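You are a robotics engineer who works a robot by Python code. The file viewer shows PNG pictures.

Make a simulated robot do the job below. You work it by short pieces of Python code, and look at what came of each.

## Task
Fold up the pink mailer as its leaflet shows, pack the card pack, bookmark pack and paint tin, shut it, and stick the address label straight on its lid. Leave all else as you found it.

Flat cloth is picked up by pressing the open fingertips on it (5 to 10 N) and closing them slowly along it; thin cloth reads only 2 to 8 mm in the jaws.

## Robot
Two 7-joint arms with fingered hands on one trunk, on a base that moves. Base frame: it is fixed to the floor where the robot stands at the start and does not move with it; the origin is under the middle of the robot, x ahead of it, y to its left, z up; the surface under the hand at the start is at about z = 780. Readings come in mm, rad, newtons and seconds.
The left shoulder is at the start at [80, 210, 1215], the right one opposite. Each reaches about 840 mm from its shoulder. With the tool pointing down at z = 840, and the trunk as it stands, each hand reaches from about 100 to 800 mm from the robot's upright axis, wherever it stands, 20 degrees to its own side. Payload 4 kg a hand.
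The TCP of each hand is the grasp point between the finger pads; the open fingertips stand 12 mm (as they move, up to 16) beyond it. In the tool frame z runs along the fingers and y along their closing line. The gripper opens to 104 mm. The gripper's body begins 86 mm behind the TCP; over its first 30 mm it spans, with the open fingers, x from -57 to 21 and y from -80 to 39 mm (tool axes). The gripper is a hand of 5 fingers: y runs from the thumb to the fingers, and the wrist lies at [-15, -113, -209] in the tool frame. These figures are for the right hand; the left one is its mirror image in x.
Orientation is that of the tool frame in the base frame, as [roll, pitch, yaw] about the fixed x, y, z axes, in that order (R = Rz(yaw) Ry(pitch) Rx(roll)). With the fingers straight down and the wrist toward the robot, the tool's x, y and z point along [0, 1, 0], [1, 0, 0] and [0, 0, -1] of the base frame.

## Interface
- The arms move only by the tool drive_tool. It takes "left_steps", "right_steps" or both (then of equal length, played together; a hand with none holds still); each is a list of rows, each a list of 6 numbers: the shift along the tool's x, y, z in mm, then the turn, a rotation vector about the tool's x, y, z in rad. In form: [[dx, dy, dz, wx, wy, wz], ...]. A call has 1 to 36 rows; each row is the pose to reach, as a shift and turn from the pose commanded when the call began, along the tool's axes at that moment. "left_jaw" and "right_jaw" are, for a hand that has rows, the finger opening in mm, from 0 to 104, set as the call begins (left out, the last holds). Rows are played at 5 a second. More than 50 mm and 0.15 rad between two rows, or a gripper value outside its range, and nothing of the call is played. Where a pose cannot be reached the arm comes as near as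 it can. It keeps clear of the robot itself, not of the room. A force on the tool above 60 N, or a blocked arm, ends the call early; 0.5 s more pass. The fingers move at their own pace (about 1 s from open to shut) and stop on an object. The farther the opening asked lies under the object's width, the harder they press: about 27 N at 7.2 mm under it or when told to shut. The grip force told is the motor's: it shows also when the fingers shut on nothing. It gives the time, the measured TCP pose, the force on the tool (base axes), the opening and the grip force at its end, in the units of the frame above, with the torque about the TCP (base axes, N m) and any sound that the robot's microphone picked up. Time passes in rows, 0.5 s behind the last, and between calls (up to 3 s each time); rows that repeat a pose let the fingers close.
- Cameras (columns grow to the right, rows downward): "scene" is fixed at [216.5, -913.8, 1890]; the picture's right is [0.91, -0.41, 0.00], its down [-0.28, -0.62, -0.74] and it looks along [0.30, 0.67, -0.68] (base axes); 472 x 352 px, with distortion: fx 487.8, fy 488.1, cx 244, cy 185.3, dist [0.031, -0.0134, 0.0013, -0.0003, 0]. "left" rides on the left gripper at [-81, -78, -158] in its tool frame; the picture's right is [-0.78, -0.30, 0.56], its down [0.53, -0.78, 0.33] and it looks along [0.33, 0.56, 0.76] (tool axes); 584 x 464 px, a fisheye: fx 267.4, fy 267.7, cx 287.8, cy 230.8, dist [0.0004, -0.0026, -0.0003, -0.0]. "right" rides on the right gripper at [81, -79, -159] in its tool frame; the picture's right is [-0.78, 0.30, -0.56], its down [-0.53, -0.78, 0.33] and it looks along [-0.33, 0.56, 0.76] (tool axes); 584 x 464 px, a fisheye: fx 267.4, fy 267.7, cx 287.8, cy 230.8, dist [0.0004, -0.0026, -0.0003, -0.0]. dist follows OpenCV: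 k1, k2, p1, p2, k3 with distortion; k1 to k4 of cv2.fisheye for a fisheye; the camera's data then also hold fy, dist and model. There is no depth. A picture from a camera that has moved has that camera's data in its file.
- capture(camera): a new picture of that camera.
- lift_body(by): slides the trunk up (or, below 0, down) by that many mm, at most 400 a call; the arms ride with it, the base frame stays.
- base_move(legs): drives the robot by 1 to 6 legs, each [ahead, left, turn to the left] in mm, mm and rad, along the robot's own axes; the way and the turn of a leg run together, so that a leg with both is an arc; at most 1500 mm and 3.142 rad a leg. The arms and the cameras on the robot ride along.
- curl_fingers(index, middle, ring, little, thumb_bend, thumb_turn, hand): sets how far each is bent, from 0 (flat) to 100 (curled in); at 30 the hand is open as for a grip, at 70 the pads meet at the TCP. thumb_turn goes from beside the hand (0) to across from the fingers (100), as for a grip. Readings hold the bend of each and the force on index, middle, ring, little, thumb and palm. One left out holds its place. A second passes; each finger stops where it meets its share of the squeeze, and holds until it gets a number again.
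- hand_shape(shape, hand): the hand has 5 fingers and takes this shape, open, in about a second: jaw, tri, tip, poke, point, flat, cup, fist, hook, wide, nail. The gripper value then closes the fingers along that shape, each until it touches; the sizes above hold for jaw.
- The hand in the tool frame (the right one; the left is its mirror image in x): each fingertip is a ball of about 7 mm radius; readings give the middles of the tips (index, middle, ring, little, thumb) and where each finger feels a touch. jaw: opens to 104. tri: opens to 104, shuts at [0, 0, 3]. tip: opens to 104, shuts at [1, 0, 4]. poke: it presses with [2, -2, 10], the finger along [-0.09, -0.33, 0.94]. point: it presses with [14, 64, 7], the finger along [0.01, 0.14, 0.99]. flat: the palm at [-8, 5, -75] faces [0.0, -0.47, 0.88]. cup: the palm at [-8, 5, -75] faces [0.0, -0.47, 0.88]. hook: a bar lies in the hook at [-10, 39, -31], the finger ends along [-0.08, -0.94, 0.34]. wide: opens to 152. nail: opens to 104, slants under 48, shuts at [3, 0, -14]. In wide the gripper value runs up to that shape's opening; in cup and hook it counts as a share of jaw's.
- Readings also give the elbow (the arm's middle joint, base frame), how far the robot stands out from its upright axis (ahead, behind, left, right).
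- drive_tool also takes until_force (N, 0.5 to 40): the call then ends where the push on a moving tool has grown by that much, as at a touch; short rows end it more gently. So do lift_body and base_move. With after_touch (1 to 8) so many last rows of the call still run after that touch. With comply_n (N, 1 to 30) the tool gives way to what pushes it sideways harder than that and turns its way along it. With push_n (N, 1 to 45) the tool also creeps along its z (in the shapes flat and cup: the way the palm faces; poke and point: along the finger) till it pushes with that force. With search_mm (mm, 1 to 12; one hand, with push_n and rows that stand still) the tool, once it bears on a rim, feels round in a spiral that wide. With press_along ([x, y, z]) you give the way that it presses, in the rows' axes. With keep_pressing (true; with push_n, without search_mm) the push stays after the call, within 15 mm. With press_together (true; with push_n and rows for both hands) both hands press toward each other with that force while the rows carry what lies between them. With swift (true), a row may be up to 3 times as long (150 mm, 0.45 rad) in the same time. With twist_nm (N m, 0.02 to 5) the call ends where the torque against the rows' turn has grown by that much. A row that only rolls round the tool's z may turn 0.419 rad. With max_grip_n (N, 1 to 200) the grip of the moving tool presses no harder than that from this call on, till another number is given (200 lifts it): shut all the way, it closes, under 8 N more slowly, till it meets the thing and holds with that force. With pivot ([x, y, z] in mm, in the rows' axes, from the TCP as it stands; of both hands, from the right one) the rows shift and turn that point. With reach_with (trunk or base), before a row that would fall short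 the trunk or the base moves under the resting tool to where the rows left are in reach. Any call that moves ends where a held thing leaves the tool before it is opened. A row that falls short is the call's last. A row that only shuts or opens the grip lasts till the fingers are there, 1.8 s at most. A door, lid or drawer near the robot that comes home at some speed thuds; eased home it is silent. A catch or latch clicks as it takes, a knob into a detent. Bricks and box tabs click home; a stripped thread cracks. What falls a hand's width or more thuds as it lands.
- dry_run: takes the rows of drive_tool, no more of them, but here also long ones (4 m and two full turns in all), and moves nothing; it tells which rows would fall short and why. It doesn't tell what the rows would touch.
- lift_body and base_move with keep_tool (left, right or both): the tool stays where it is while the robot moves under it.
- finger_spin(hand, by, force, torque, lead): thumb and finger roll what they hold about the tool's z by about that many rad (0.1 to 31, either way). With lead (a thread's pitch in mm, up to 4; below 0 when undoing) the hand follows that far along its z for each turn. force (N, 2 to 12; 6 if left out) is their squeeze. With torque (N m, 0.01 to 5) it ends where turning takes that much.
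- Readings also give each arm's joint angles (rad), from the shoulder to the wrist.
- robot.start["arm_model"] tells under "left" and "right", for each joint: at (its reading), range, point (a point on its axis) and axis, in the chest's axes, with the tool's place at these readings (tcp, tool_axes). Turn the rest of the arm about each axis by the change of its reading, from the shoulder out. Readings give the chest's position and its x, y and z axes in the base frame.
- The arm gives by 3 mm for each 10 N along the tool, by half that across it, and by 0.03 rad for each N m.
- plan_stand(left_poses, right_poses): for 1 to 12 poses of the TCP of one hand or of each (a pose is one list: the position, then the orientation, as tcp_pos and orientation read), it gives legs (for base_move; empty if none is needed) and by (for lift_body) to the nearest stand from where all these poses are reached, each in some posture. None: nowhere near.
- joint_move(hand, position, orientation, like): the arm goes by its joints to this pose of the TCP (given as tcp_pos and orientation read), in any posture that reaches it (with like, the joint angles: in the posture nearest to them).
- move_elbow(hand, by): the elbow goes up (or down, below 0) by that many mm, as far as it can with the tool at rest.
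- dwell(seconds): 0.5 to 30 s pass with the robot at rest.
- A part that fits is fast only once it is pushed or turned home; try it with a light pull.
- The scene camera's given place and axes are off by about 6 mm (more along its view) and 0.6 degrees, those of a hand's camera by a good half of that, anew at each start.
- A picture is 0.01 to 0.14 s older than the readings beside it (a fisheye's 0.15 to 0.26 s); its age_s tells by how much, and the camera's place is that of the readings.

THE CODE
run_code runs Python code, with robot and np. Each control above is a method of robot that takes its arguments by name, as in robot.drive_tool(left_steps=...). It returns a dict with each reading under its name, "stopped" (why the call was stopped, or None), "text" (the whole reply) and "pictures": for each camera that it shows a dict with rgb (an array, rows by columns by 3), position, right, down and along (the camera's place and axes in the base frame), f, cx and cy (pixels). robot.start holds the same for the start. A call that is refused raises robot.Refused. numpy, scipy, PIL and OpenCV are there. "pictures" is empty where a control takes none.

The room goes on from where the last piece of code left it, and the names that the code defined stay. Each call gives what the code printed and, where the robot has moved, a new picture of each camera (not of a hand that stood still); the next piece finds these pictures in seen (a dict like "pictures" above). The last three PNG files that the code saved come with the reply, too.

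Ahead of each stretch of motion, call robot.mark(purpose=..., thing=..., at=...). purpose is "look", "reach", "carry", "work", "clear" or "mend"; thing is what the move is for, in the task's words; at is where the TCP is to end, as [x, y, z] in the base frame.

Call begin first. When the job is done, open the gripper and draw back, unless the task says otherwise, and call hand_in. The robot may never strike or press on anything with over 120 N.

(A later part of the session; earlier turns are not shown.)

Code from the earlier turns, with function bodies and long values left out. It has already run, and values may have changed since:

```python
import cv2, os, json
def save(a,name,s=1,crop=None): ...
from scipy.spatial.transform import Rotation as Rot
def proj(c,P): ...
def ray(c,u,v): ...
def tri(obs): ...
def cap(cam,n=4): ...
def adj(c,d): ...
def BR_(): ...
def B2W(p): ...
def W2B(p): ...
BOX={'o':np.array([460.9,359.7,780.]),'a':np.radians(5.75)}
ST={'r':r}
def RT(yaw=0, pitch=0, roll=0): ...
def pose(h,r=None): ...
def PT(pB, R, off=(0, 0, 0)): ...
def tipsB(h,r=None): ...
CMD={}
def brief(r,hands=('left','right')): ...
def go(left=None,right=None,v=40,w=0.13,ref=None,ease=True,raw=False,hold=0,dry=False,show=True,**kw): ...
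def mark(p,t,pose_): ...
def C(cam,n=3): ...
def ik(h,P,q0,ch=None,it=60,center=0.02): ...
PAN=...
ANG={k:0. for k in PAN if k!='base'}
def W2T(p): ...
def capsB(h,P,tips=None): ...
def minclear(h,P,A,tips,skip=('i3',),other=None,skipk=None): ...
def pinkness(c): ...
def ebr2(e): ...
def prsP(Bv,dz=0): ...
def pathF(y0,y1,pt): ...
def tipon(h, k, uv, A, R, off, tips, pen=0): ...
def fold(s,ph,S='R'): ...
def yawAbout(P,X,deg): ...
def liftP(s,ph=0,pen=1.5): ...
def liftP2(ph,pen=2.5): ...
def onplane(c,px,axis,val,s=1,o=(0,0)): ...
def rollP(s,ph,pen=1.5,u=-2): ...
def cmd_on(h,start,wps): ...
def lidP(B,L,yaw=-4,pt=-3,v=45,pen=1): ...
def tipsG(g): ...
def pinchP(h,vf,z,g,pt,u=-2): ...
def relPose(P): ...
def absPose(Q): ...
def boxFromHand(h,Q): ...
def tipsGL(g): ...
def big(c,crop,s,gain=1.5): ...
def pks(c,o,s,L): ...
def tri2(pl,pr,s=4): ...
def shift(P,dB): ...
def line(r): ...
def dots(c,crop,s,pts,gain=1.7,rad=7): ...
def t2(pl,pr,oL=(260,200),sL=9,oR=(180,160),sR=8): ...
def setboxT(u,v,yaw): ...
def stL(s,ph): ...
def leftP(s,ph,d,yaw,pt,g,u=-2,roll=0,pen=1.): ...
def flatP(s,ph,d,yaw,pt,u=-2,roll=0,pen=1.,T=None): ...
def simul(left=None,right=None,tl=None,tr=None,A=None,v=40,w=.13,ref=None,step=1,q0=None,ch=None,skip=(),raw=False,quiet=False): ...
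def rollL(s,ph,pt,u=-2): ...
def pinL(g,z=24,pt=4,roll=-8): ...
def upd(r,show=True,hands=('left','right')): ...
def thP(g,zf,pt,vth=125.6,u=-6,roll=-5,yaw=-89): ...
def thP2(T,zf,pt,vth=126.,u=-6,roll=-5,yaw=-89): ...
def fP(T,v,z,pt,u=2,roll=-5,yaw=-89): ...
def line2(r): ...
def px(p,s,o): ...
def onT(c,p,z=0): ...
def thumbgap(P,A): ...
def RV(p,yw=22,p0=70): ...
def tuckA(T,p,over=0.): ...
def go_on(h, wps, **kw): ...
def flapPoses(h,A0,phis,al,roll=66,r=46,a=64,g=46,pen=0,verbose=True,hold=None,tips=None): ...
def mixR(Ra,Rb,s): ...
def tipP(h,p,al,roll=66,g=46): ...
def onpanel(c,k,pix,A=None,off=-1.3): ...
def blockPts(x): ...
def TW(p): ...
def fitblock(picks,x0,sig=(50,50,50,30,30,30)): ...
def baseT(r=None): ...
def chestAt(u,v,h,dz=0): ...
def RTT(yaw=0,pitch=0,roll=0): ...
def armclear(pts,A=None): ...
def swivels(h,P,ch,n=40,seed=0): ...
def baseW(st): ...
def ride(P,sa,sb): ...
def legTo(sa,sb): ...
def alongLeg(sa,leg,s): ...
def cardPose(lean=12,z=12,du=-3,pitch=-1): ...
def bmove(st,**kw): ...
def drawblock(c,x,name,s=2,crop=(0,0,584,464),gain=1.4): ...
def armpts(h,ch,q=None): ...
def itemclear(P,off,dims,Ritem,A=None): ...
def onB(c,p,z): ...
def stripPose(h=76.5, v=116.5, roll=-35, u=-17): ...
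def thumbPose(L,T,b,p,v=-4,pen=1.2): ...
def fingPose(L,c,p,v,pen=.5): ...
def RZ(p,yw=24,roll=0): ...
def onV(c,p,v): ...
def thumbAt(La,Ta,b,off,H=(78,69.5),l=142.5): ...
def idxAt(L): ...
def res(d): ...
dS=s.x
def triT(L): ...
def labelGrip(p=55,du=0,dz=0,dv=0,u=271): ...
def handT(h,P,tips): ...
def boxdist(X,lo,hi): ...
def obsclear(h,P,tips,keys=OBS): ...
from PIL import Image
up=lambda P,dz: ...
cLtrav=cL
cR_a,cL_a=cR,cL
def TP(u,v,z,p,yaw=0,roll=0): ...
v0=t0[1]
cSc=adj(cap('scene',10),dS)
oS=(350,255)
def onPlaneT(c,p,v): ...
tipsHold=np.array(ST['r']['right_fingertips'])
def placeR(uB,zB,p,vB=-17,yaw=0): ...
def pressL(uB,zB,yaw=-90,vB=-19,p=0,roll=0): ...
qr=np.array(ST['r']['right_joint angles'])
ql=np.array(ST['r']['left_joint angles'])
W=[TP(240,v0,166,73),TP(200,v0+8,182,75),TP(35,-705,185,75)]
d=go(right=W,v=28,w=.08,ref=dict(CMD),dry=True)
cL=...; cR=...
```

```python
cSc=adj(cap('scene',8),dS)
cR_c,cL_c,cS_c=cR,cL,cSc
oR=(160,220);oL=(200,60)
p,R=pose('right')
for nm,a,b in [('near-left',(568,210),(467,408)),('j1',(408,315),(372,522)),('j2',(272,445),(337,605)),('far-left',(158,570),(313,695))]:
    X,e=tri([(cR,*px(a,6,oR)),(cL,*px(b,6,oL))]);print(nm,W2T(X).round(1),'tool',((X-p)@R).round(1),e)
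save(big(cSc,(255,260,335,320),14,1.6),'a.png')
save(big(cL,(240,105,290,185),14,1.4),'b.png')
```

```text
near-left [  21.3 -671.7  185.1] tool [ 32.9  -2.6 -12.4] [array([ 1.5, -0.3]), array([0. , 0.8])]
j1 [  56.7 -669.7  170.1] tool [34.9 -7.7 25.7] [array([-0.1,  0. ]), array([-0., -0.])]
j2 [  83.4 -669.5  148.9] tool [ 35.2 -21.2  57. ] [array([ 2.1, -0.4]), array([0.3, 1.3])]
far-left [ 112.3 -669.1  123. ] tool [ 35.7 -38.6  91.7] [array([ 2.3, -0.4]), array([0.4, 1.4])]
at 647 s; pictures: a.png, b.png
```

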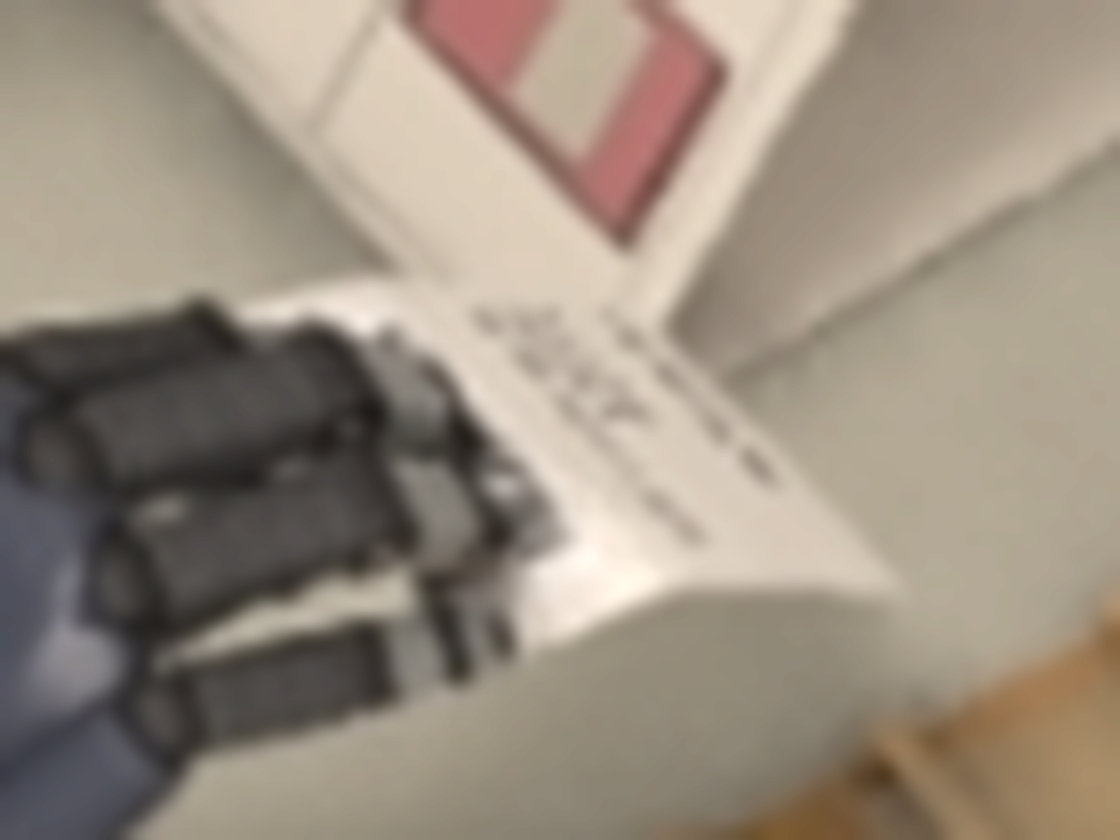

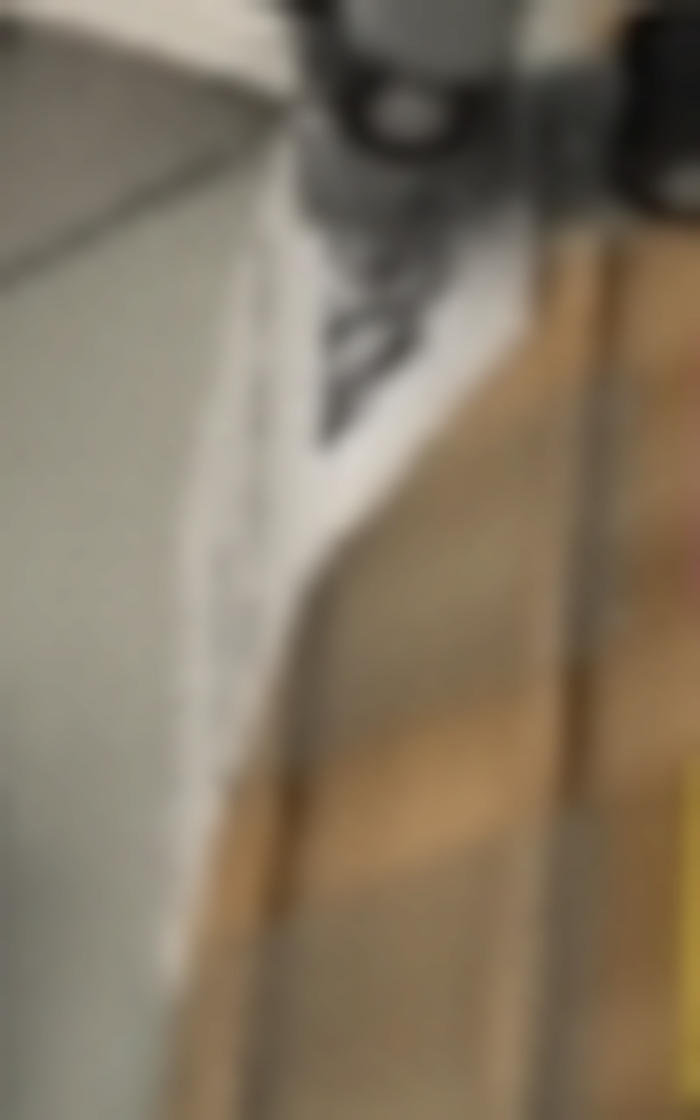

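```python
S4=(-485,175,0)
s0=baseT()
mark('carry','address label',ride(CMD['right'],s0,np.array(S4)))
oldc=dict(CMD);oldp={h:pose(h) for h in CMD}
r=bmove(S4)
brief(r)
print([l for l in r['text'].split('\n') if l.startswith('right_f') or 'touch' in l])
cL=C('left',6);cR=C('right',6);cSc=adj(cap('scene',6),dS)
```

```text
leg [-35.9, 748.7, 0.0154] now [-483.7  172.8   -0.5] stopped None t 650.8
t 650.8 stopped: None {}
  left tcpB [-99.7, 92.9, 202.4] F(B) [0.0, -0.5, -0.3] ff [0.0, 0.0, 0.0, 0.0, 0.1, 0.0] gap 29.6 grip 0.2
     tips [[-96.1, 69.9, 198.5], [-79.9, 77.4, 198.1], [-66.4, 83.8, 202.1], [-50.7, 87.0, 214.2], [-108.8, 114.0, 199.0]] elbowB [-289.0, 365.0, 213.0] q [0.65, 0.89, -0.9, 1.87, 1.18, -1.67, -0.31]
  right tcpB [-50.3, -121.8, 184.9] F(B) [-0.7, 1.1, 0.5] ff [2.5, 1.4, 0.1, 0.0, 3.8, 0.0] gap 0.0 grip 6.2
     tips [[-45.2, -116.5, 186.7], [-44.1, -133.1, 188.7], [-49.2, -149.9, 187.1], [-61.2, -163.7, 189.9], [-50.3, -122.7, 178.0]] elbowB [-321.0, -414.0, 242.0] q [0.92, 0.94, -2.38, 1.83, -1.33, -1.58, 2.03]
   ['right_touch: [[6.0, -1.5, 3.5], [-11.9, -1.1, 3.1], -, -, [0.0, -1.8, 3.1]]']
['right_finger_gap: 0.0', 'right_finger forces: [2.5, 1.4, 0.1, 0.0, 3.8, 0.0]', 'right_fingertips: [[5.3, 3.1, 4.4], [-11.3, 5.3, 5.0], [-28.1, 2.3, 0.4], [-41.9, 1.8, -11.9], [-0.9, -6.7, 1.8]]', 'right_touch: [[6.0, -1.5, 3.5], [-11.9, -1.1, 3.1], -, -, [0.0, -1.8, 3.1]]']
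at 651 s; pictures: scene, right, left
```

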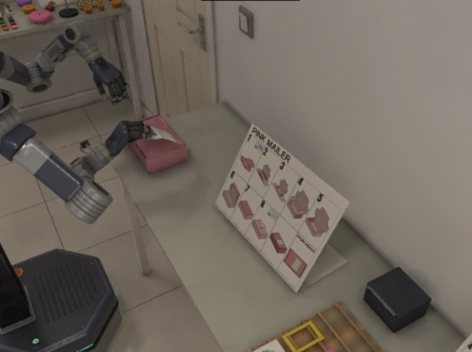

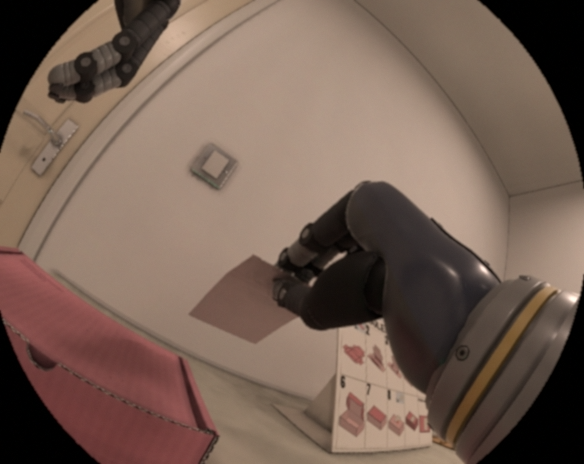

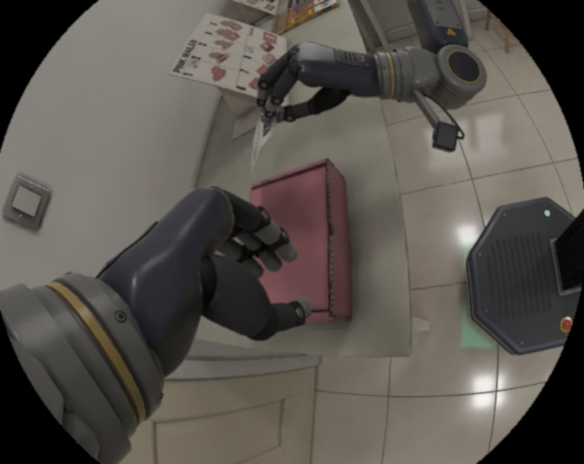

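```python
cR_d,cL_d=cR,cL
save(big(cR,(0,230,240,464),5,1.6),'a.png')
save(big(cL,(235,145,365,330),7,1.6),'b.png')
print(BOX);print({k:PAN[k] for k in PAN})
```

```text
{'o': array([497.6960409 , 524.60764485, 780.5       ]), 'a': np.float64(0.10225207337123364)}
{'base': (None, None, [(-74.4, -116), (-74.4, 116), (74.4, 116), (74.4, -116)]), 'F': ('base', ((-74.4, 0), (-1, 0)), [(-74.4, -112.5), (-74.4, 112.5), (-141.4, 112.5), (-141.4, 10), (-132, 4), (-132, -4), (-141.4, -10), (-141.4, -112.5)]), 'B': ('base', ((74.4, 0), (1, 0)), [(74.4, -112.5), (74.4, 112.5), (142.7, 112.5), (142.7, -112.5)]), 'L': ('B', ((142.7, 0), (1, 0)), [(142.7, -104.5), (142.7, 104.5), (287.7, 104.5), (287.7, -104.5)]), 'T': ('L', ((287.7, 0), (1, 0)), [(287.7, -101.5), (287.7, 101.5), (335, 99), (345, 93), (350, 80), (350, -80), (345, -93), (335, -99)]), 'eFL': ('F', ((0, 112.5), (0, 1)), [(-77, 112.5), (-77, 179), (-80, 182.5), (-124, 182.5), (-136.5, 160), (-139, 112.5)]), 'eBL': ('B', ((0, 112.5), (0, 1)), [(77, 112.5), (77, 179), (80, 182.5), (124, 182.5), (136.5, 160), (139, 112.5)]), 'fL': ('L', ((0, 104.5), (0, 1)), [(143.5, 104.5), (148, 116.5), (158, 129), (171, 141), (188, 153), (202, 164), (258, 164), (282, 104.5)]), 'sL': ('base', ((0, 116), (0, 1)), [(-74.6, 116), (74.6, 116), (74.6, 183.5), (-74.6, 183.5)]), 'rL': ('sL', ((0, 183.5), (0, 1)), [(-71.3, 183.5), (71.3, 183.5), (71.3, 191.5), (-71.3, 191.5)]), 'iL': ('rL', ((0, 191.5), (0, 1)), [(-71.3, 191.5), (71.3, 191.5), (68, 257), (52, 257), (51, 260), (27, 260), (26, 257), (-26, 257), (-27, 260), (-51, 260), (-52, 257), (-68, 257)]), 'eFR': ('F', ((0, -112.5), (0, -1)), [(-77, -112.5), (-77, -179), (-80, -182.5), (-124, -182.5), (-136.5, -160), (-139, -112.5)]), 'eBR': ('B', ((0, -112.5), (0, -1)), [(77, -112.5), (77, -179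), (80, -182.5), (124, -182.5), (136.5, -160), (139, -112.5)]), 'fR': ('L', ((0, -104.5), (0, -1)), [(143.5, -104.5), (148, -116.5), (158, -129), (171, -141), (188, -153), (202, -164), (258, -164), (282, -104.5)]), 'sR': ('base', ((0, -116), (0, -1)), [(-74.6, -116), (74.6, -116), (74.6, -183.5), (-74.6, -183.5)]), 'rR': ('sR', ((0, -183.5), (0, -1)), [(-71.3, -183.5), (71.3, -183.5), (71.3, -191.5), (-71.3, -191.5)]), 'iR': ('rR', ((0, -191.5), (0, -1)), [(-71.3, -191.5), (71.3, -191.5), (68, -257), (52, -257), (51, -260), (27, -260), (26, -257), (-26, -257), (-27, -260), (-51, -260), (-52, -257), (-68, -257)])}
at 651 s; pictures: a.png, b.png
```

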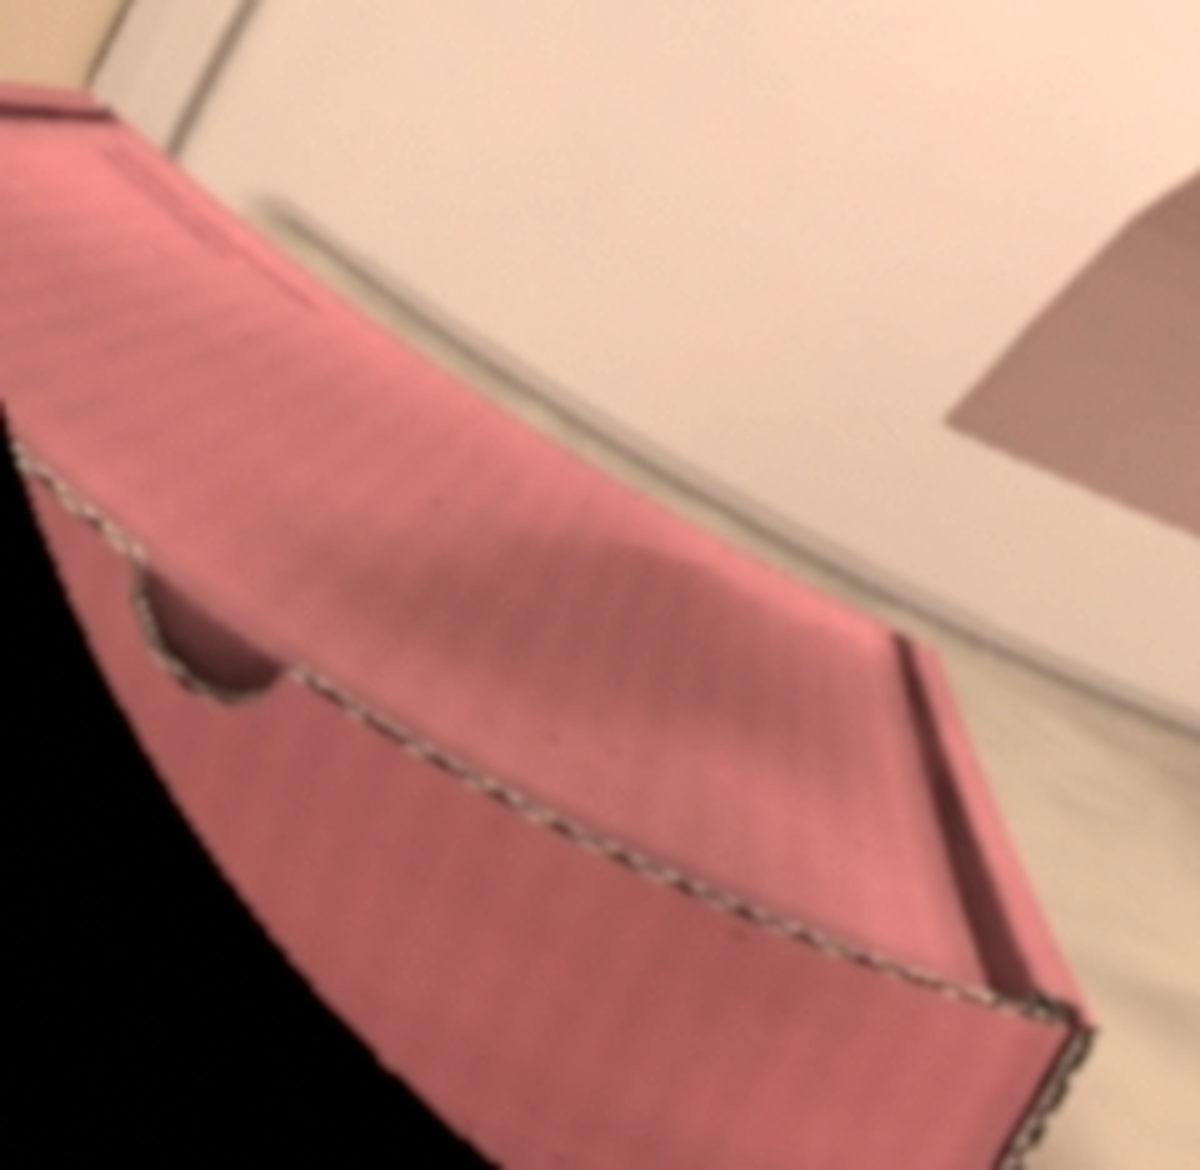

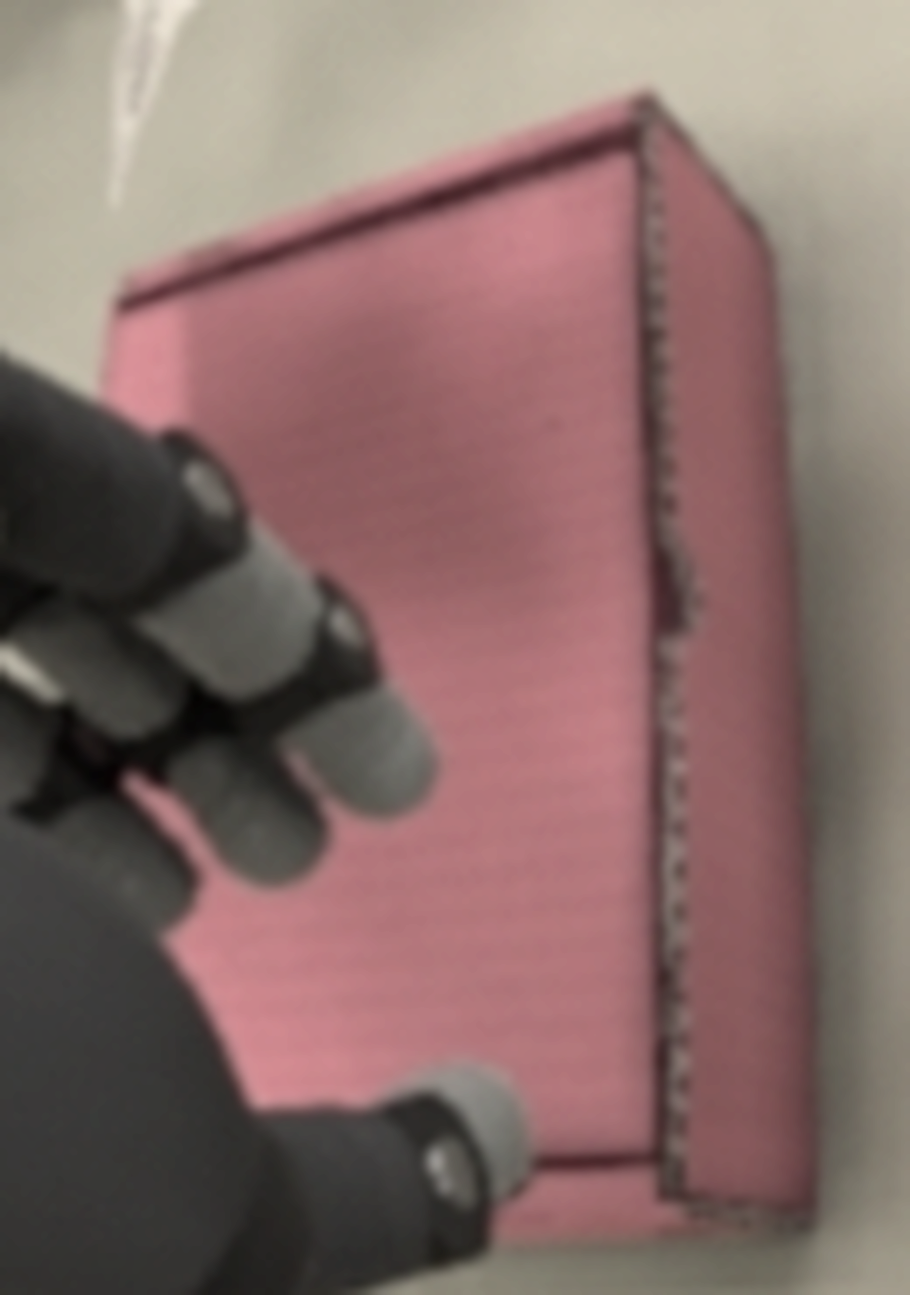

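```python
from scipy.optimize import least_squares
def fitbox(P,freez=False,quiet=False):
    def f(x):
        R=Rot.from_euler('z',x[2],degrees=True).as_matrix();t=np.array([x[0],x[1],x[3] if freez else 0])
        return np.ravel([proj(c,B2W(R@np.array(X,float)+t))-uv for c,X,uv in P])
    s=least_squares(f,np.zeros(4 if freez else 3),loss='soft_l1')
    if not quiet: print(s.x.round(2),s.fun.reshape(-1,2).round(1).tolist())
    return s.x
h=68.9;wv=117.3
PRk=[(cR,X,px(p,5,(0,230))) for X,p in [((-74.6,-wv,h),(1096,1026)),((74.6,-wv,h),(936,650)),((74.6,wv,h),(90,88))]]
PLk=[(cL,X,px(p,7,(235,145))) for X,p in [((-74.6,-wv,h),(650,88)),((74.6,-wv,h),(123,275)),((-74.6,wv,h),(688,1240)),((-74.6,wv,1),(818,1228))]]
PLt=[(cLtrav,X,px(p,6,(230,160))) for X,p in [((-74.6,-wv,h),(780,112)),((74.6,-wv,h),(252,258)),((-74.6,wv,h),(832,1222)),((74.6,wv,h),(186,1172))]]
for P in (PRk,PLk,PLt,PRk+PLk,PRk+PLk+PLt):
    fitbox(P);fitbox(P,True)
print('tri',t2((650,88),(1096,1026),(235,145),7,(0,230),5),t2((123,275),(936,650),(235,145),7,(0,230),5))
print('notch',t2((668,640),(143,560),(235,145),7,(0,230),5),t2((665,550),(295,668),(235,145),7,(0,230),5))
print('spot',t2((553,425),(555,738),(235,145),7,(0,230),5))
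```

```text
[ 2.56 -2.28  0.69] [[-0.1, -0.4], [0.3, 0.5], [-0.7, 0.6]]
[ 1.94 -2.01  0.49  0.56] [[-0.1, -0.4], [0.6, 0.4], [-0.6, 0.1]]
[0.77 0.63 0.84] [[0.1, 0.2], [0.3, 0.3], [-0.6, -2.9], [0.6, 1.2]]
[-0.32  2.02  0.78  2.17] [[0.2, -0.0], [-0.1, 0.2], [-0.7, -1.8], [0.7, 2.2]]
[ 2.63 -0.73  0.77] [[0.3, -0.3], [-0.1, -0.1], [-0.9, -0.2], [0.8, 0.7]]
[ 2.61 -0.72  0.77  0.05] [[0.3, -0.3], [-0.1, -0.1], [-0.9, -0.2], [0.8, 0.7]]
[ 1.35 -1.4   0.73] [[-0.8, 0.2], [-0.3, 0.5], [-1.8, 0.0], [-0.2, -0.7], [0.2, -0.7], [-1.2, -4.4], [0.1, -0.0]]
[ 1.   -1.29  0.65  0.49] [[-0.6, -0.0], [-0.1, 0.3], [-1.6, -0.4], [0.0, -0.8], [0.3, -0.9], [-1.2, -4.3], [0.0, 0.1]]
[ 1.82 -1.21  0.71] [[-1.3, -0.3], [-0.5, 0.3], [-1.7, -0.0], [-0.4, -0.5], [0.1, -0.5], [-1.6, -4.2], [-0.3, 0.1], [0.9, -0.7], [0.4, -0.5], [-0.3, -0.5], [1.2, 0.4]]
[ 1.69 -1.18  0.69  0.21] [[-1.2, -0.4], [-0.4, 0.2], [-1.6, -0.2], [-0.4, -0.6], [0.1, -0.6], [-1.6, -4.2], [-0.3, 0.1], [0.9, -0.8], [0.4, -0.6], [-0.3, -0.5], [1.1, 0.4]]
tri (array([ -71.6, -119.5,   68.7]), [array([-0.2, -0.5]), array([-1.2,  0.3])]) (array([  78.4, -117.5,   68.9]), [array([-0.2, -0.4]), array([-0.6,  0.2])])
notch (array([-70. ,   8. ,  65.7]), [array([-0.6, -0.6]), array([-1.5,  0.2])]) (array([-68. , -12.8,  63.9]), [array([-1.2, -1.4]), array([-3.6,  0.7])])
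spot (array([-43.8, -45.5,  63.8]), [array([-0.5, -0.9]), array([-1.9,  0.4])])
at 651 s; pictures: none, as the robot has not moved
```

```python
BOX['o']=B2W([2.2,-1.6,0]);BOX['a']+=np.radians(0.7)
def nrm(c,p,ax):
    d=ray(c,*p);z=ax/np.linalg.norm(ax);x=np.cross([0,0,1],z);x/=np.linalg.norm(x);y=np.cross(z,x);return [d@x/(d@z),d@y/(d@z)]
bx=[px(p,7,(0,110)) for p in [(254,433),(566,670),(405,925),(92,667)]];lb=[px(p,7,(0,110)) for p in [(358,557),(460,635),(336,830),(235,745)]]
ax=ray(cR_a,*np.mean(bx,0))
H=cv2.getPerspectiveTransform(np.float32([nrm(cR_a,p,ax) for p in bx])*1000,np.float32([(76,118),(76,-118),(-76,-118),(-76,118)]))
Lq=cv2.perspectiveTransform(np.float32([[nrm(cR_a,p,ax) for p in lb]])*1000,H)[0];print(Lq.round(1),Lq.mean(0))
# label in the hand
def labPts(x,L=115.5,Wd=77):
    # x: pinch-strip pose in the tool frame (near edge middle, rotvec deg), two hinge angles; returns rows [left,right] for near,j1,j2,far
    R=Rot.from_rotvec(np.radians(x[3:6])).as_matrix();p=np.array(x[:3],float);out=[]
    for k in range(4):
        out.append([p+R@[Wd/2,0,0],p-R@[Wd/2,0,0]])
        if k<3:
            if k>0: R=R@Rot.from_euler('x',x[5+k],degrees=True).as_matrix()
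            p=p+R@[0,0,L/3]
    return np.array(out)
def edgePts(c,A,B,n=14,half=4,chan=None,lo=.1,hi=.9):
    # sub-pixel edge points along the projected segment A-B (world)
    g=c['rgb'].astype(np.float32);g=g.mean(2) if chan is None else g@np.float32(chan)
    out=[]
    for s in np.linspace(lo,hi,n):
        X=A+(B-A)*s;u=proj(c,X);t=proj(c,X+(B-A)*.01)-u;t/=np.linalg.norm(t);nn=np.array([-t[1],t[0]])
        k=np.arange(-half,half+.01,.1);prof=0
        for j in(-1,0,1):
            q=(u+j*t+k[:,None]*nn).astype(np.float32);prof=prof+cv2.remap(g,q[None,:,0],q[None,:,1],cv2.INTER_CUBIC)[0]/3
        d=np.abs(np.gradient(cv2.GaussianBlur(prof[None],(0,0),4)[0]));i=d.argmax();w=np.clip(d-.5*d[i],0,None);w[np.abs(k-k[i])>2]=0
        out.append((u+nn*(w@k/w.sum()),d[i]*10))
    return out
x0=np.array([-3,-1.5,-12,7,0,0,16,4.])
p,R=pose('right')
def drawLab(c,x,P,name,crop,s,gain=1.4,**kw):
    im=big(c,crop,s,gain);Q=P[0]+labPts(x,**kw)@P[1].T
    for a,b in [(Q[k,0],Q[k,1]) for k in range(4)]+[(Q[k,j],Q[k+1,j]) for k in range(3) for j in(0,1)]:
        uv=(proj(c,np.linspace(a,b,8))-crop[:2]+.5)*s-.5;cv2.polylines(im,[np.round(uv*4).astype(np.int32)],False,(0,255,0),1,cv2.LINE_AA,2)
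    Image.fromarray(im).save(name)
drawLab(cR,x0,(p,R),'a.png',(175,240,320,355),8)
drawLab(cL,x0,(p,R),'b.png',(235,95,300,185),12)
drawLab(cSc,x0,(p,R),'c.png',(130,105,195,160),16)
```

```text
[[ 58.6  17.2]
 [ 58.4 -58.4]
 [-59.3 -59.5]
 [-57.9  15.8]] [ -0.03828812 -21.203007  ]
at 651 s; pictures: a.png, b.png, c.png
```

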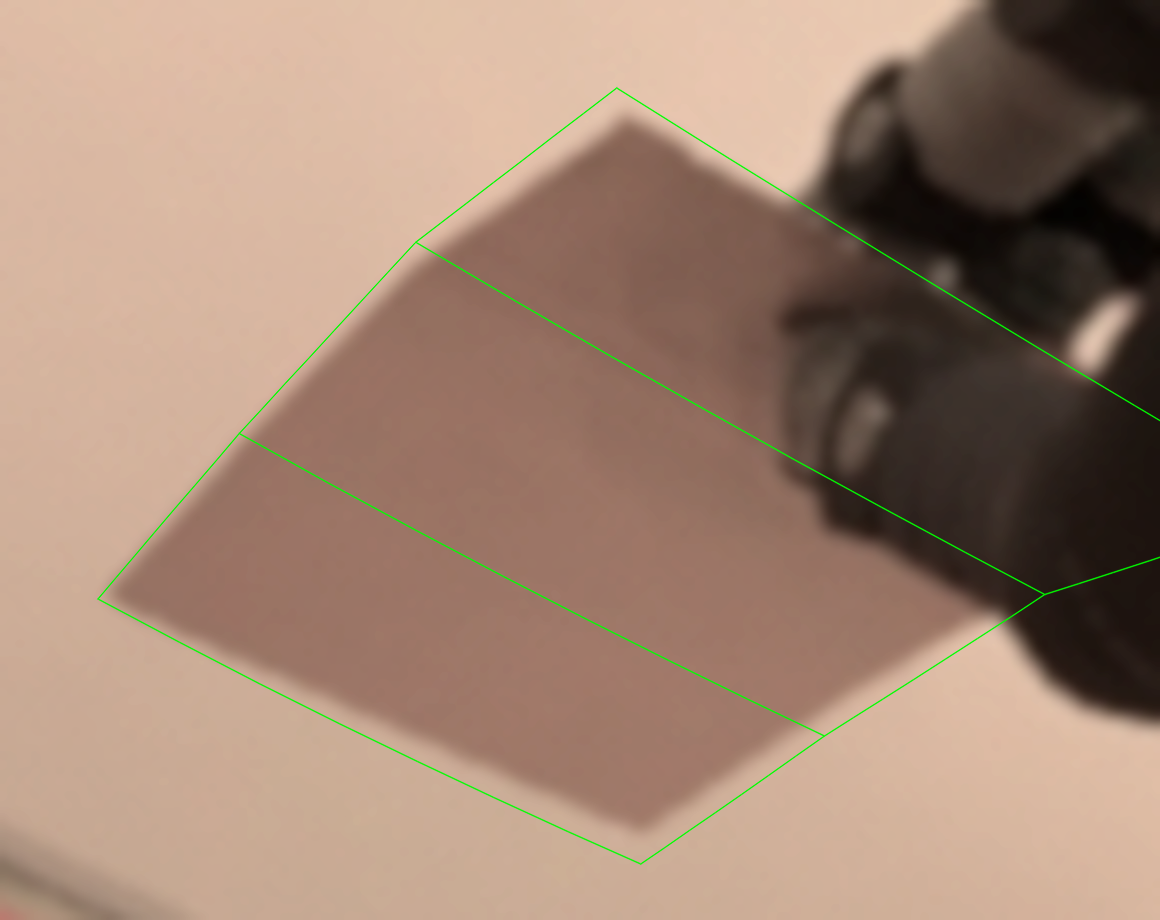

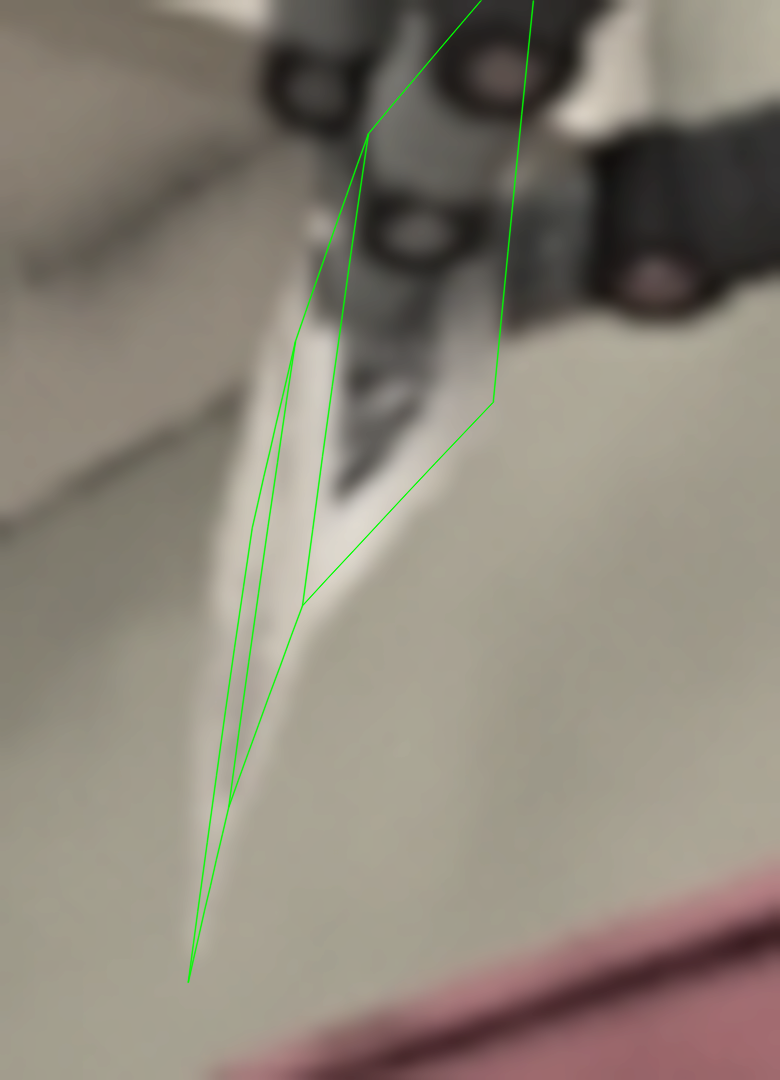

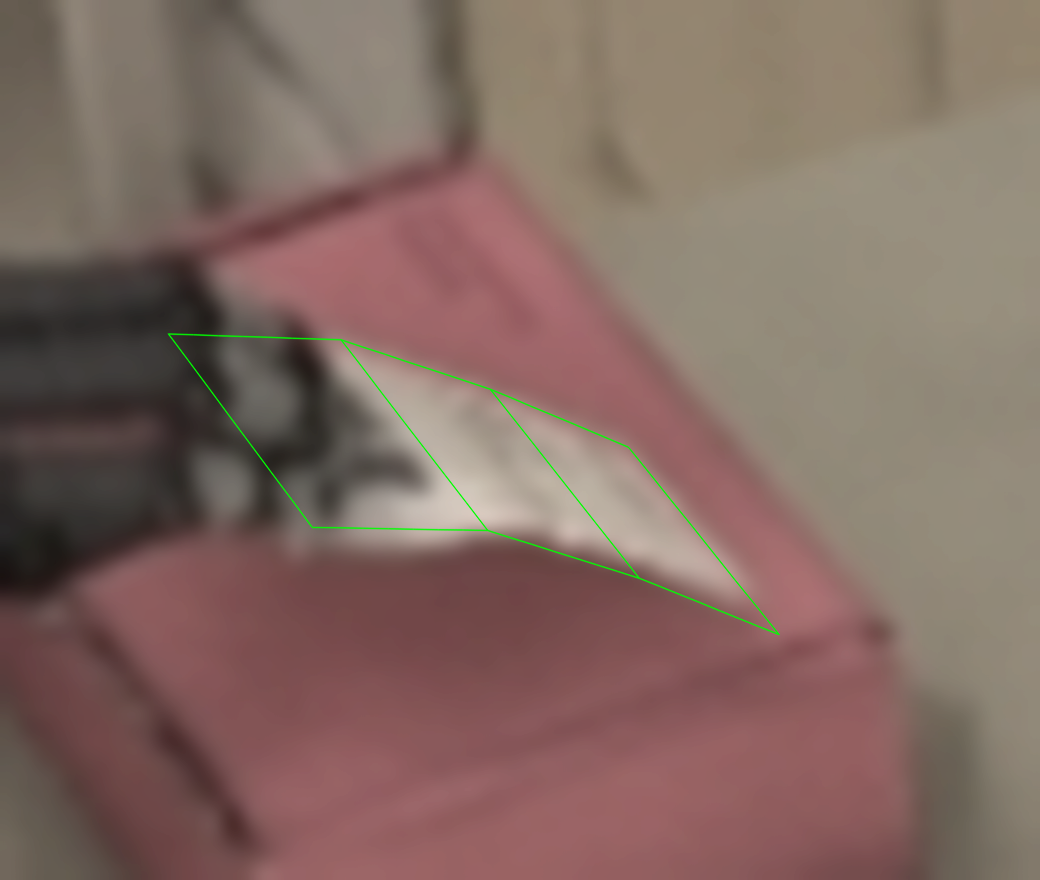

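```python
def fitLab(views,x0,P,touch=None,free=True,L=115,Wd=76.2,quiet=False,it=3,sig=None):
    # views: (cam, [((k,j),(k2,j2),lo,hi)], weight, [(k,j,pix)])
    x=np.r_[x0,L,Wd]
    for n in range(it):
        Q=P[0]+labPts(x[:8],x[8],x[9])@P[1].T;E=[]
        for c,edges,w,_ in views:
            for a,b,lo,hi in edges:
                for uv,g in edgePts(c,Q[a],Q[b],n=6,half=(5,3,2)[min(n,2)],lo=lo,hi=hi): E.append((c,a,b,ray(c,*uv),w))
        def f(y):
            Qt=labPts(y[:8],y[8],y[9]);Q=P[0]+Qt@P[1].T;e=[]
            for c,a,b,d,w in E:
                o=np.array(c['position']);nn=np.cross(Q[a]-o,Q[b]-o);e.append(w*c['f']*(nn@d)/np.linalg.norm(nn))
            for c,_,w,pts in views:
                for k,j,uv in pts: e+=list(w*(proj(c,Q[k,j])-uv))
            if touch is not None:
                nn=np.cross(Qt[0,0]-Qt[0,1],Qt[1,0]-Qt[0,0]);nn/=np.linalg.norm(nn);e+=[(np.array(t)-Qt[0,0])@nn/.8 for t in touch]
            return np.r_[e,(y[8]-L)/(2 if free else .01),(y[9]-Wd)/(1 if free else .01),(y[:8]-x0)/(np.array(sig) if sig is not None else 30)]
        s=least_squares(f,x,loss='soft_l1');x=s.x
    if not quiet: print('x',x.round(1),'rms',np.sqrt(np.mean(s.fun[:len(E)]**2)).round(2),'rest',s.fun[len(E):-10].round(1))
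    return x
ER=[((0,0),(1,0),.15,.85),((1,0),(2,0),.15,.85),((2,0),(3,0),.15,.85),((3,0),(3,1),.08,.92),((2,1),(3,1),.15,.8),((1,1),(2,1),.4,.85),((0,0),(0,1),.05,.22)]
EL=[((0,0),(1,0),.2,.85),((1,0),(2,0),.15,.7),((3,0),(3,1),.5,.9),((2,1),(3,1),.2,.8)]
TOUCH=[(6,-1.7,3),(-11.7,-1.2,3.3),(0,-1.9,3)]
x1=np.array([-4,-2.3,-11,7,0,0,16,4.])
xa=fitLab([(cR,ER,1,[])],x1,(p,R),TOUCH,free=False)
xb=fitLab([(cR,ER,1,[]),(cL,EL,.3,[])],xa[:8],(p,R),TOUCH)
for x in (xa,xb):
    print(W2B(p+labPts(x[:8],x[8],x[9])@R.T).round(1).tolist())
drawLab(cR,xa[:8],(p,R),'a.png',(175,240,320,355),8,L=xa[8],Wd=xa[9])
drawLab(cL,xa[:8],(p,R),'b.png',(235,95,300,185),12,L=xa[8],Wd=xa[9])
Rb=BR_().T@R;print('hand yaw/pitch',np.degrees(np.arctan2(-Rb[0,0],Rb[1,0])),np.degrees(np.arcsin(Rb[2,0])),np.degrees(np.arccos(-Rb[2,2])))
```

```text
x [ -5.4  -0.3  -8.4   6.6   1.4  -2.1  15.8   3.1 115.   76.2] rms 0.17 rest [-0.4 -0.2  0.2]
x [-5.300e+00 -1.000e-01 -8.500e+00  7.500e+00  1.700e+00 -2.700e+00
  1.520e+01  2.700e+00  1.139e+02  7.650e+01] rms 0.19 rest [-0.6 -0.2  0.1]
[[[-63.1, -86.8, 185.8], [-61.3, -162.9, 188.0]], [[-27.5, -86.3, 171.5], [-25.7, -162.5, 173.7]], [[2.8, -86.3, 148.1], [4.6, -162.5, 150.3]], [[31.9, -86.4, 123.1], [33.7, -162.5, 125.3]]]
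[[[-63.5, -86.6, 185.6], [-61.0, -163.0, 188.5]], [[-28.5, -86.0, 170.9], [-26.0, -162.4, 173.8]], [[1.4, -85.9, 147.6], [3.9, -162.3, 150.5]], [[30.2, -85.8, 122.9], [32.7, -162.2, 125.7]]]
hand yaw/pitch -0.5881815662208297 -0.1718873385392497 74.7477233385505
at 651 s; pictures: a.png, b.png
```

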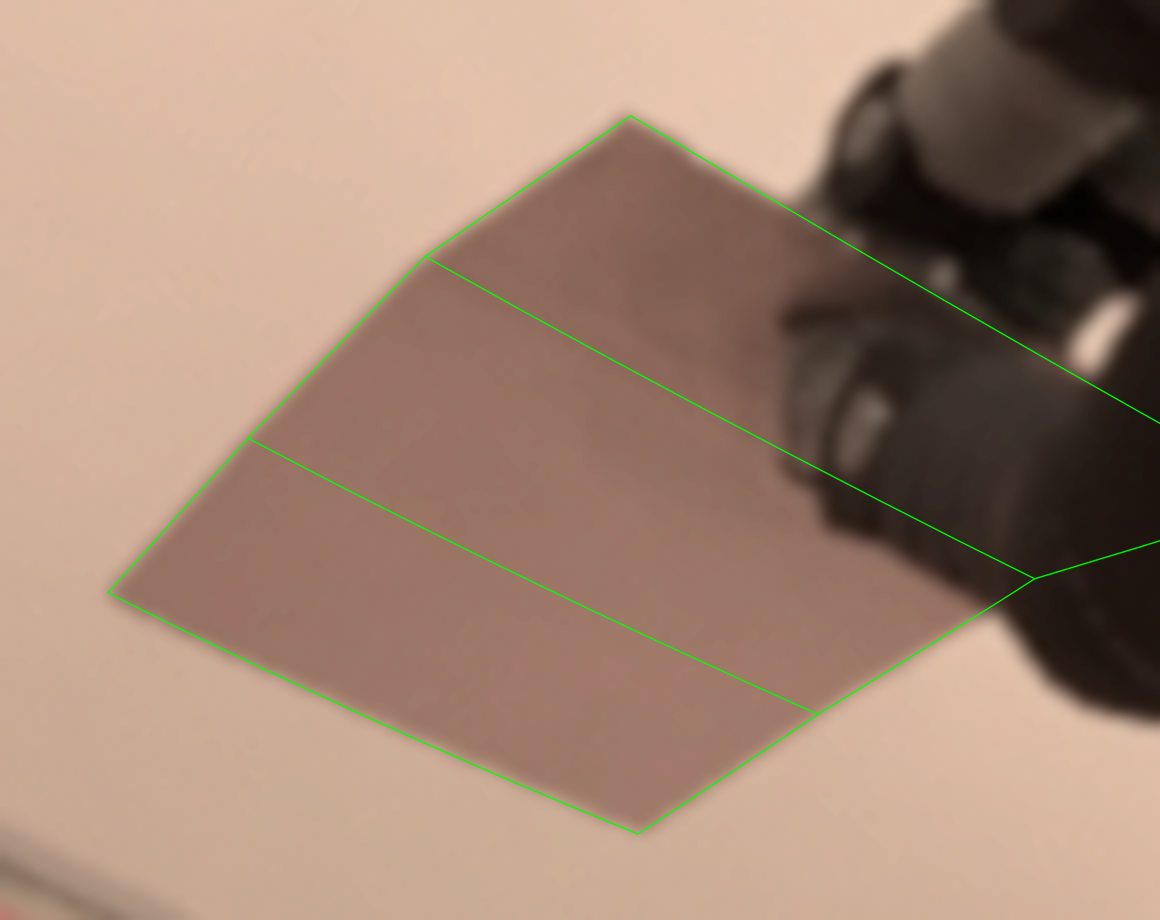

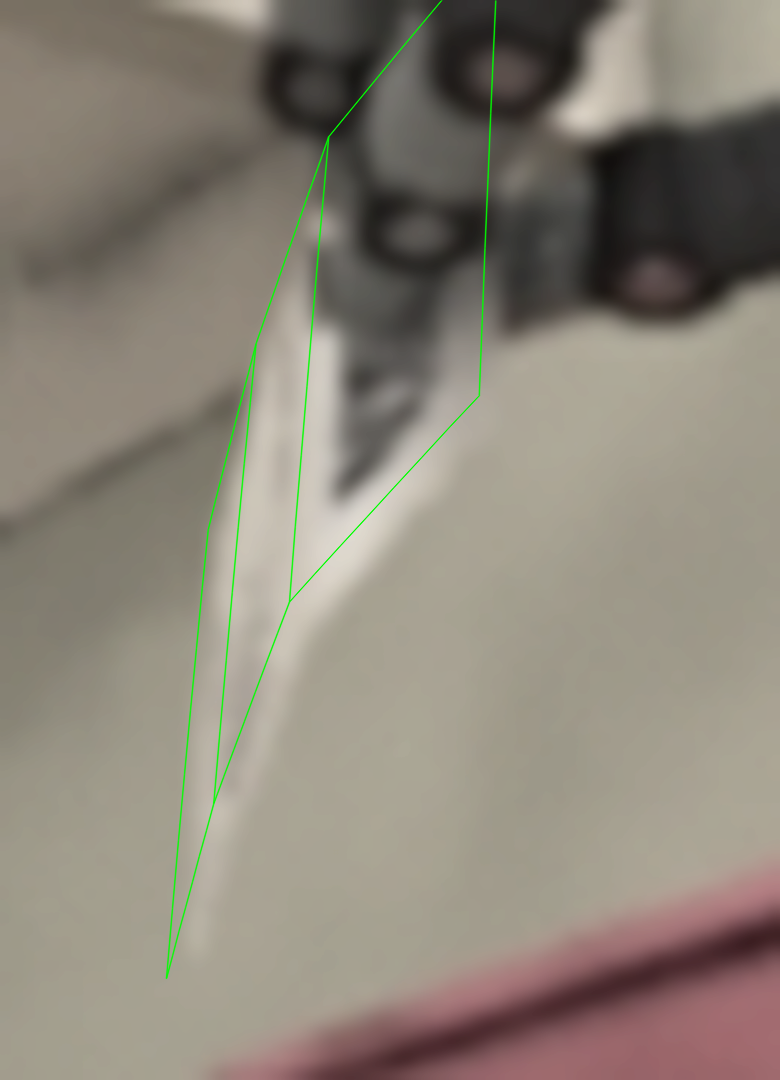

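```python
from scipy.optimize import minimize
XL=(xa+xb)/2;XL[8]=114.5
zlid=lambda u:67.3+.035*u
RL=Rot.from_rotvec(np.radians(XL[3:6])).as_matrix();pL=XL[:3].copy()
ls=XL[8]/3
def labShape(slope,zn,un=-57,k=3.7):
    # near edge at (un,zn); first strip sloping down by slope; returns points near,j1,j2,far and the bends
    def pts(t):
        a=np.radians(np.cumsum([slope,t[0],t[1]]));return np.vstack([[un,zn],np.array([un,zn])+np.cumsum(ls*np.c_[np.cos(a),-np.sin(a)],0)])
    E=lambda t:.5*k*np.pi/180*(t[0]**2+t[1]**2)+(pts(t)[1:3,1].sum()+pts(t)[2:4,1].sum())/2
    s=minimize(E,[0,0],constraints=[{'type':'ineq','fun':lambda t:pts(t)[2:,1]-zlid(pts(t)[2:,0])-.3}],method='SLSQP')
    return pts(s.x),s.x
UF=57.2;VC=-19.5
def layPose(slope,zn,uf=UF,vc=VC,yaw=0):
    un=-50
    for i in range(4):
        P,t=labShape(slope,zn,un);un+=uf-P[3,0]
    Rl=RT(yaw,90-slope,0);R=Rl@RL.T
    return (B2W((un,vc,zn))-R@pL,R),P,t
sched=[(22,146),(22,140),(22,133),(22,126),(23,119),(24,112),(26,106),(28,102),(30,99),(32,97),(34,95)]
for sl,zn in sched:
    P,pt,t=layPose(sl,zn);Rb=BR_().T@P[1]
    print(sl,zn,'tcp',W2B(P[0]).round(1),'pitch',np.degrees(np.arccos(-Rb[2,2])).round(1),'pts',pt.round(1).tolist(),t.round(0),minclear('right',P,ANG,tipsHold),minclear('right',P,ANG,tipsG(6)))
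```

```text
22 146 tcp [-28.2 -14.4 144.1] pitch 75.0 pts [[-36.7, 146.0], [-1.3, 131.7], [28.8, 108.2], [57.2, 82.7]] [16.  4.] (46, 'L:t1') (45, 'L:t1')
22 140 tcp [-28.2 -14.4 138.1] pitch 75.0 pts [[-36.7, 140.0], [-1.3, 125.7], [28.8, 102.2], [57.2, 76.7]] [16.  4.] (40, 'L:t1') (39, 'L:t1')
22 133 tcp [-28.2 -14.4 131.1] pitch 75.0 pts [[-36.7, 133.0], [-1.3, 118.7], [28.8, 95.2], [57.2, 69.7]] [16.  4.] (33, 'F:t1') (32, 'F:t1')
22 126 tcp [-33.4 -14.4 124.1] pitch 75.0 pts [[-41.9, 126.0], [-6.5, 111.7], [25.6, 91.0], [57.2, 69.6]] [11.  1.] (27, 'F:t1') (26, 'F:t1')
23 119 tcp [-37.6 -14.4 117. ] pitch 74.0 pts [[-46.0, 119.0], [-10.9, 104.1], [22.8, 86.2], [57.2, 69.6]] [ 5. -2.] (23, 'F:t1') (22, 'L:t2')
24 112 tcp [-40.7 -14.4 109.8] pitch 73.0 pts [[-49.0, 112.0], [-14.2, 96.5], [20.9, 81.4], [57.2, 69.6]] [-1. -5.] (18, 'L:t2') (16, 'L:t2')
26 106 tcp [-42.4 -14.4 103.6] pitch 71.0 pts [[-50.6, 106.0], [-16.3, 89.3], [19.7, 76.7], [57.2, 69.6]] [-7. -8.] (12, 'L:t2') (10, 'L:t2')
28 102 tcp [-42.9 -14.4  99.3] pitch 69.0 pts [[-51.1, 102.0], [-17.4, 84.1], [19.2, 73.3], [57.2, 69.6]] [-12. -11.] (9, 'L:t2') (7, 'L:t2')
30 99 tcp [-42.9 -14.4  96. ] pitch 67.0 pts [[-51.0, 99.0], [-17.9, 79.9], [19.0, 70.4], [57.2, 69.6]] [-16. -13.] (7, 'L:t2') (4, 'L:t2')
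32 97 tcp [-42.5 -14.4  93.7] pitch 65.0 pts [[-50.5, 97.0], [-18.2, 76.8], [19.1, 68.3], [57.2, 69.6]] [-19. -15.] (5, 'L:t2') (3, 'L:t2')
34 95 tcp [-42.5 -14.4  91.4] pitch 63.0 pts [[-50.4, 95.0], [-18.7, 73.7], [19.1, 68.3], [57.2, 69.6]] [-26. -10.] (4, 'L:t2') (1, 'L:t2')
at 651 s; pictures: none, as the robot has not moved
```

```python
Ppre=layPose(22,142)[0]
Lhov=pressL(52,152,vB=-8)
q,out=simul([(mixP:=((CMD['left'][0]*.45+Lhov[0]*.55)+[0,0,12],mixR(CMD['left'][1],Lhov[1],.55))),Lhov],[Ppre],tipsGL(36),tipsHold,ref=dict(CMD),v=26,w=.1)
def labDist(PR,PLf,g=36):
    Q=labPts(XL[:8],XL[8],XL[9]);X=np.vstack([np.linspace(np.linspace(Q[k,0],Q[k,1],8),np.linspace(Q[k+1,0],Q[k+1,1],8),6).reshape(-1,3) for k in range(3)])
    X=W2B(PR[0]+X@PR[1].T);Y,Rr,N=capsB('left',PLf,tipsGL(g));return round((np.linalg.norm(X[:,None]-Y[None],axis=2)-Rr).min()),round(X[:,2].min())
print([labDist(a,b) for a,b in zip(out['right'],out['left'])])
d=go([mixP,Lhov],[Ppre],ref=dict(CMD),v=26,w=.1,dry=True)
Pfin=layPose(30.5,98.5)[0]
for u in (36,-2,-41):
    PLp=pressL(u,zlid(u)+7,vB=VC);print(u,minclear('left',PLp,ANG,tipsGL(36),other=capsB('right',Pfin,tipsHold)))
```

```text
0 | l [-91, 89, 201] (99, '') ik 0 mg 0.44 elb [-275, 385, 233] | r [-52, -113, 182] (87, 'rR:t1') ik 0 mg 0.23 elb [-363, -403, 212]
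 1 | l [-72, 76, 198] (99, '') ik 0 mg 0.53 elb [-259, 387, 255] | r [-49, -100, 177] (81, 'rR:t1') ik 0 mg 0.28 elb [-377, -387, 190]
 2 | l [-52, 62, 194] (79, 'hand') ik 0 mg 0.59 elb [-242, 382, 272] | r [-46, -87, 171] (76, 'F:t1') ik 0 mg 0.32 elb [-383, -372, 175]
 3 | l [-33, 49, 191] (61, 'hand') ik 0 mg 0.63 elb [-227, 372, 286] | r [-43, -74, 165] (61, 'hand') ik 0 mg 0.37 elb [-386, -356, 163]
 4 | l [-14, 36, 187] (43, 'hand') ik 0 mg 0.65 elb [-213, 357, 297] | r [-39, -60, 160] (43, 'hand') ik 0 mg 0.42 elb [-389, -341, 153]
 5 | l [4, 23, 178] (31, 'hand') ik 0 mg 0.67 elb [-201, 339, 303] | r [-36, -47, 154] (31, 'hand') ik 0 mg 0.49 elb [-391, -325, 144]
 6 | l [22, 11, 169] (28, 'hand') ik 0 mg 0.67 elb [-191, 318, 308] | r [-33, -34, 149] (28, 'hand') ik 0 mg 0.57 elb [-394, -308, 136]
 7 | l [40, -2, 160] (38, 'hand') ik 0 mg 0.66 elb [-181, 293, 314] | r [-30, -21, 143] (38, 'hand') ik 0 mg 0.67 elb [-398, -290, 129]
 8 | l [49, -8, 156] (45, 'hand') ik 0 mg 0.65 elb [-177, 279, 317] | r [-28, -14, 140] (42, 'L:t1') ik 0 mg 0.73 elb [-401, -281, 125]
[(124, 120), (101, 115), (78, 109), (58, 104), (42, 99), (29, 93), (31, 88), (37, 82), (39, 80)]
9 rows: every row is in reach
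left fingertips at the last pose, as now bent (base frame): [[546.0, 500.0, 932.0], [563.0, 502.0, 932.0], [579.0, 504.0, 936.0], [595.0, 503.0, 948.0], [547.0, 546.0, 933.0]]
right fingertips at the last pose, as now bent (base frame): [[477.0, 513.0, 923.0], [479.0, 496.0, 924.0], [476.0, 479.0, 922.0], [465.0, 464.0, 924.0], [473.0, 506.0, 913.0]]
36 (-3, 'L:m3')
-2 (-4, 'L:m3')
-41 (-20, 'hand')
at 651 s; pictures: scene
```

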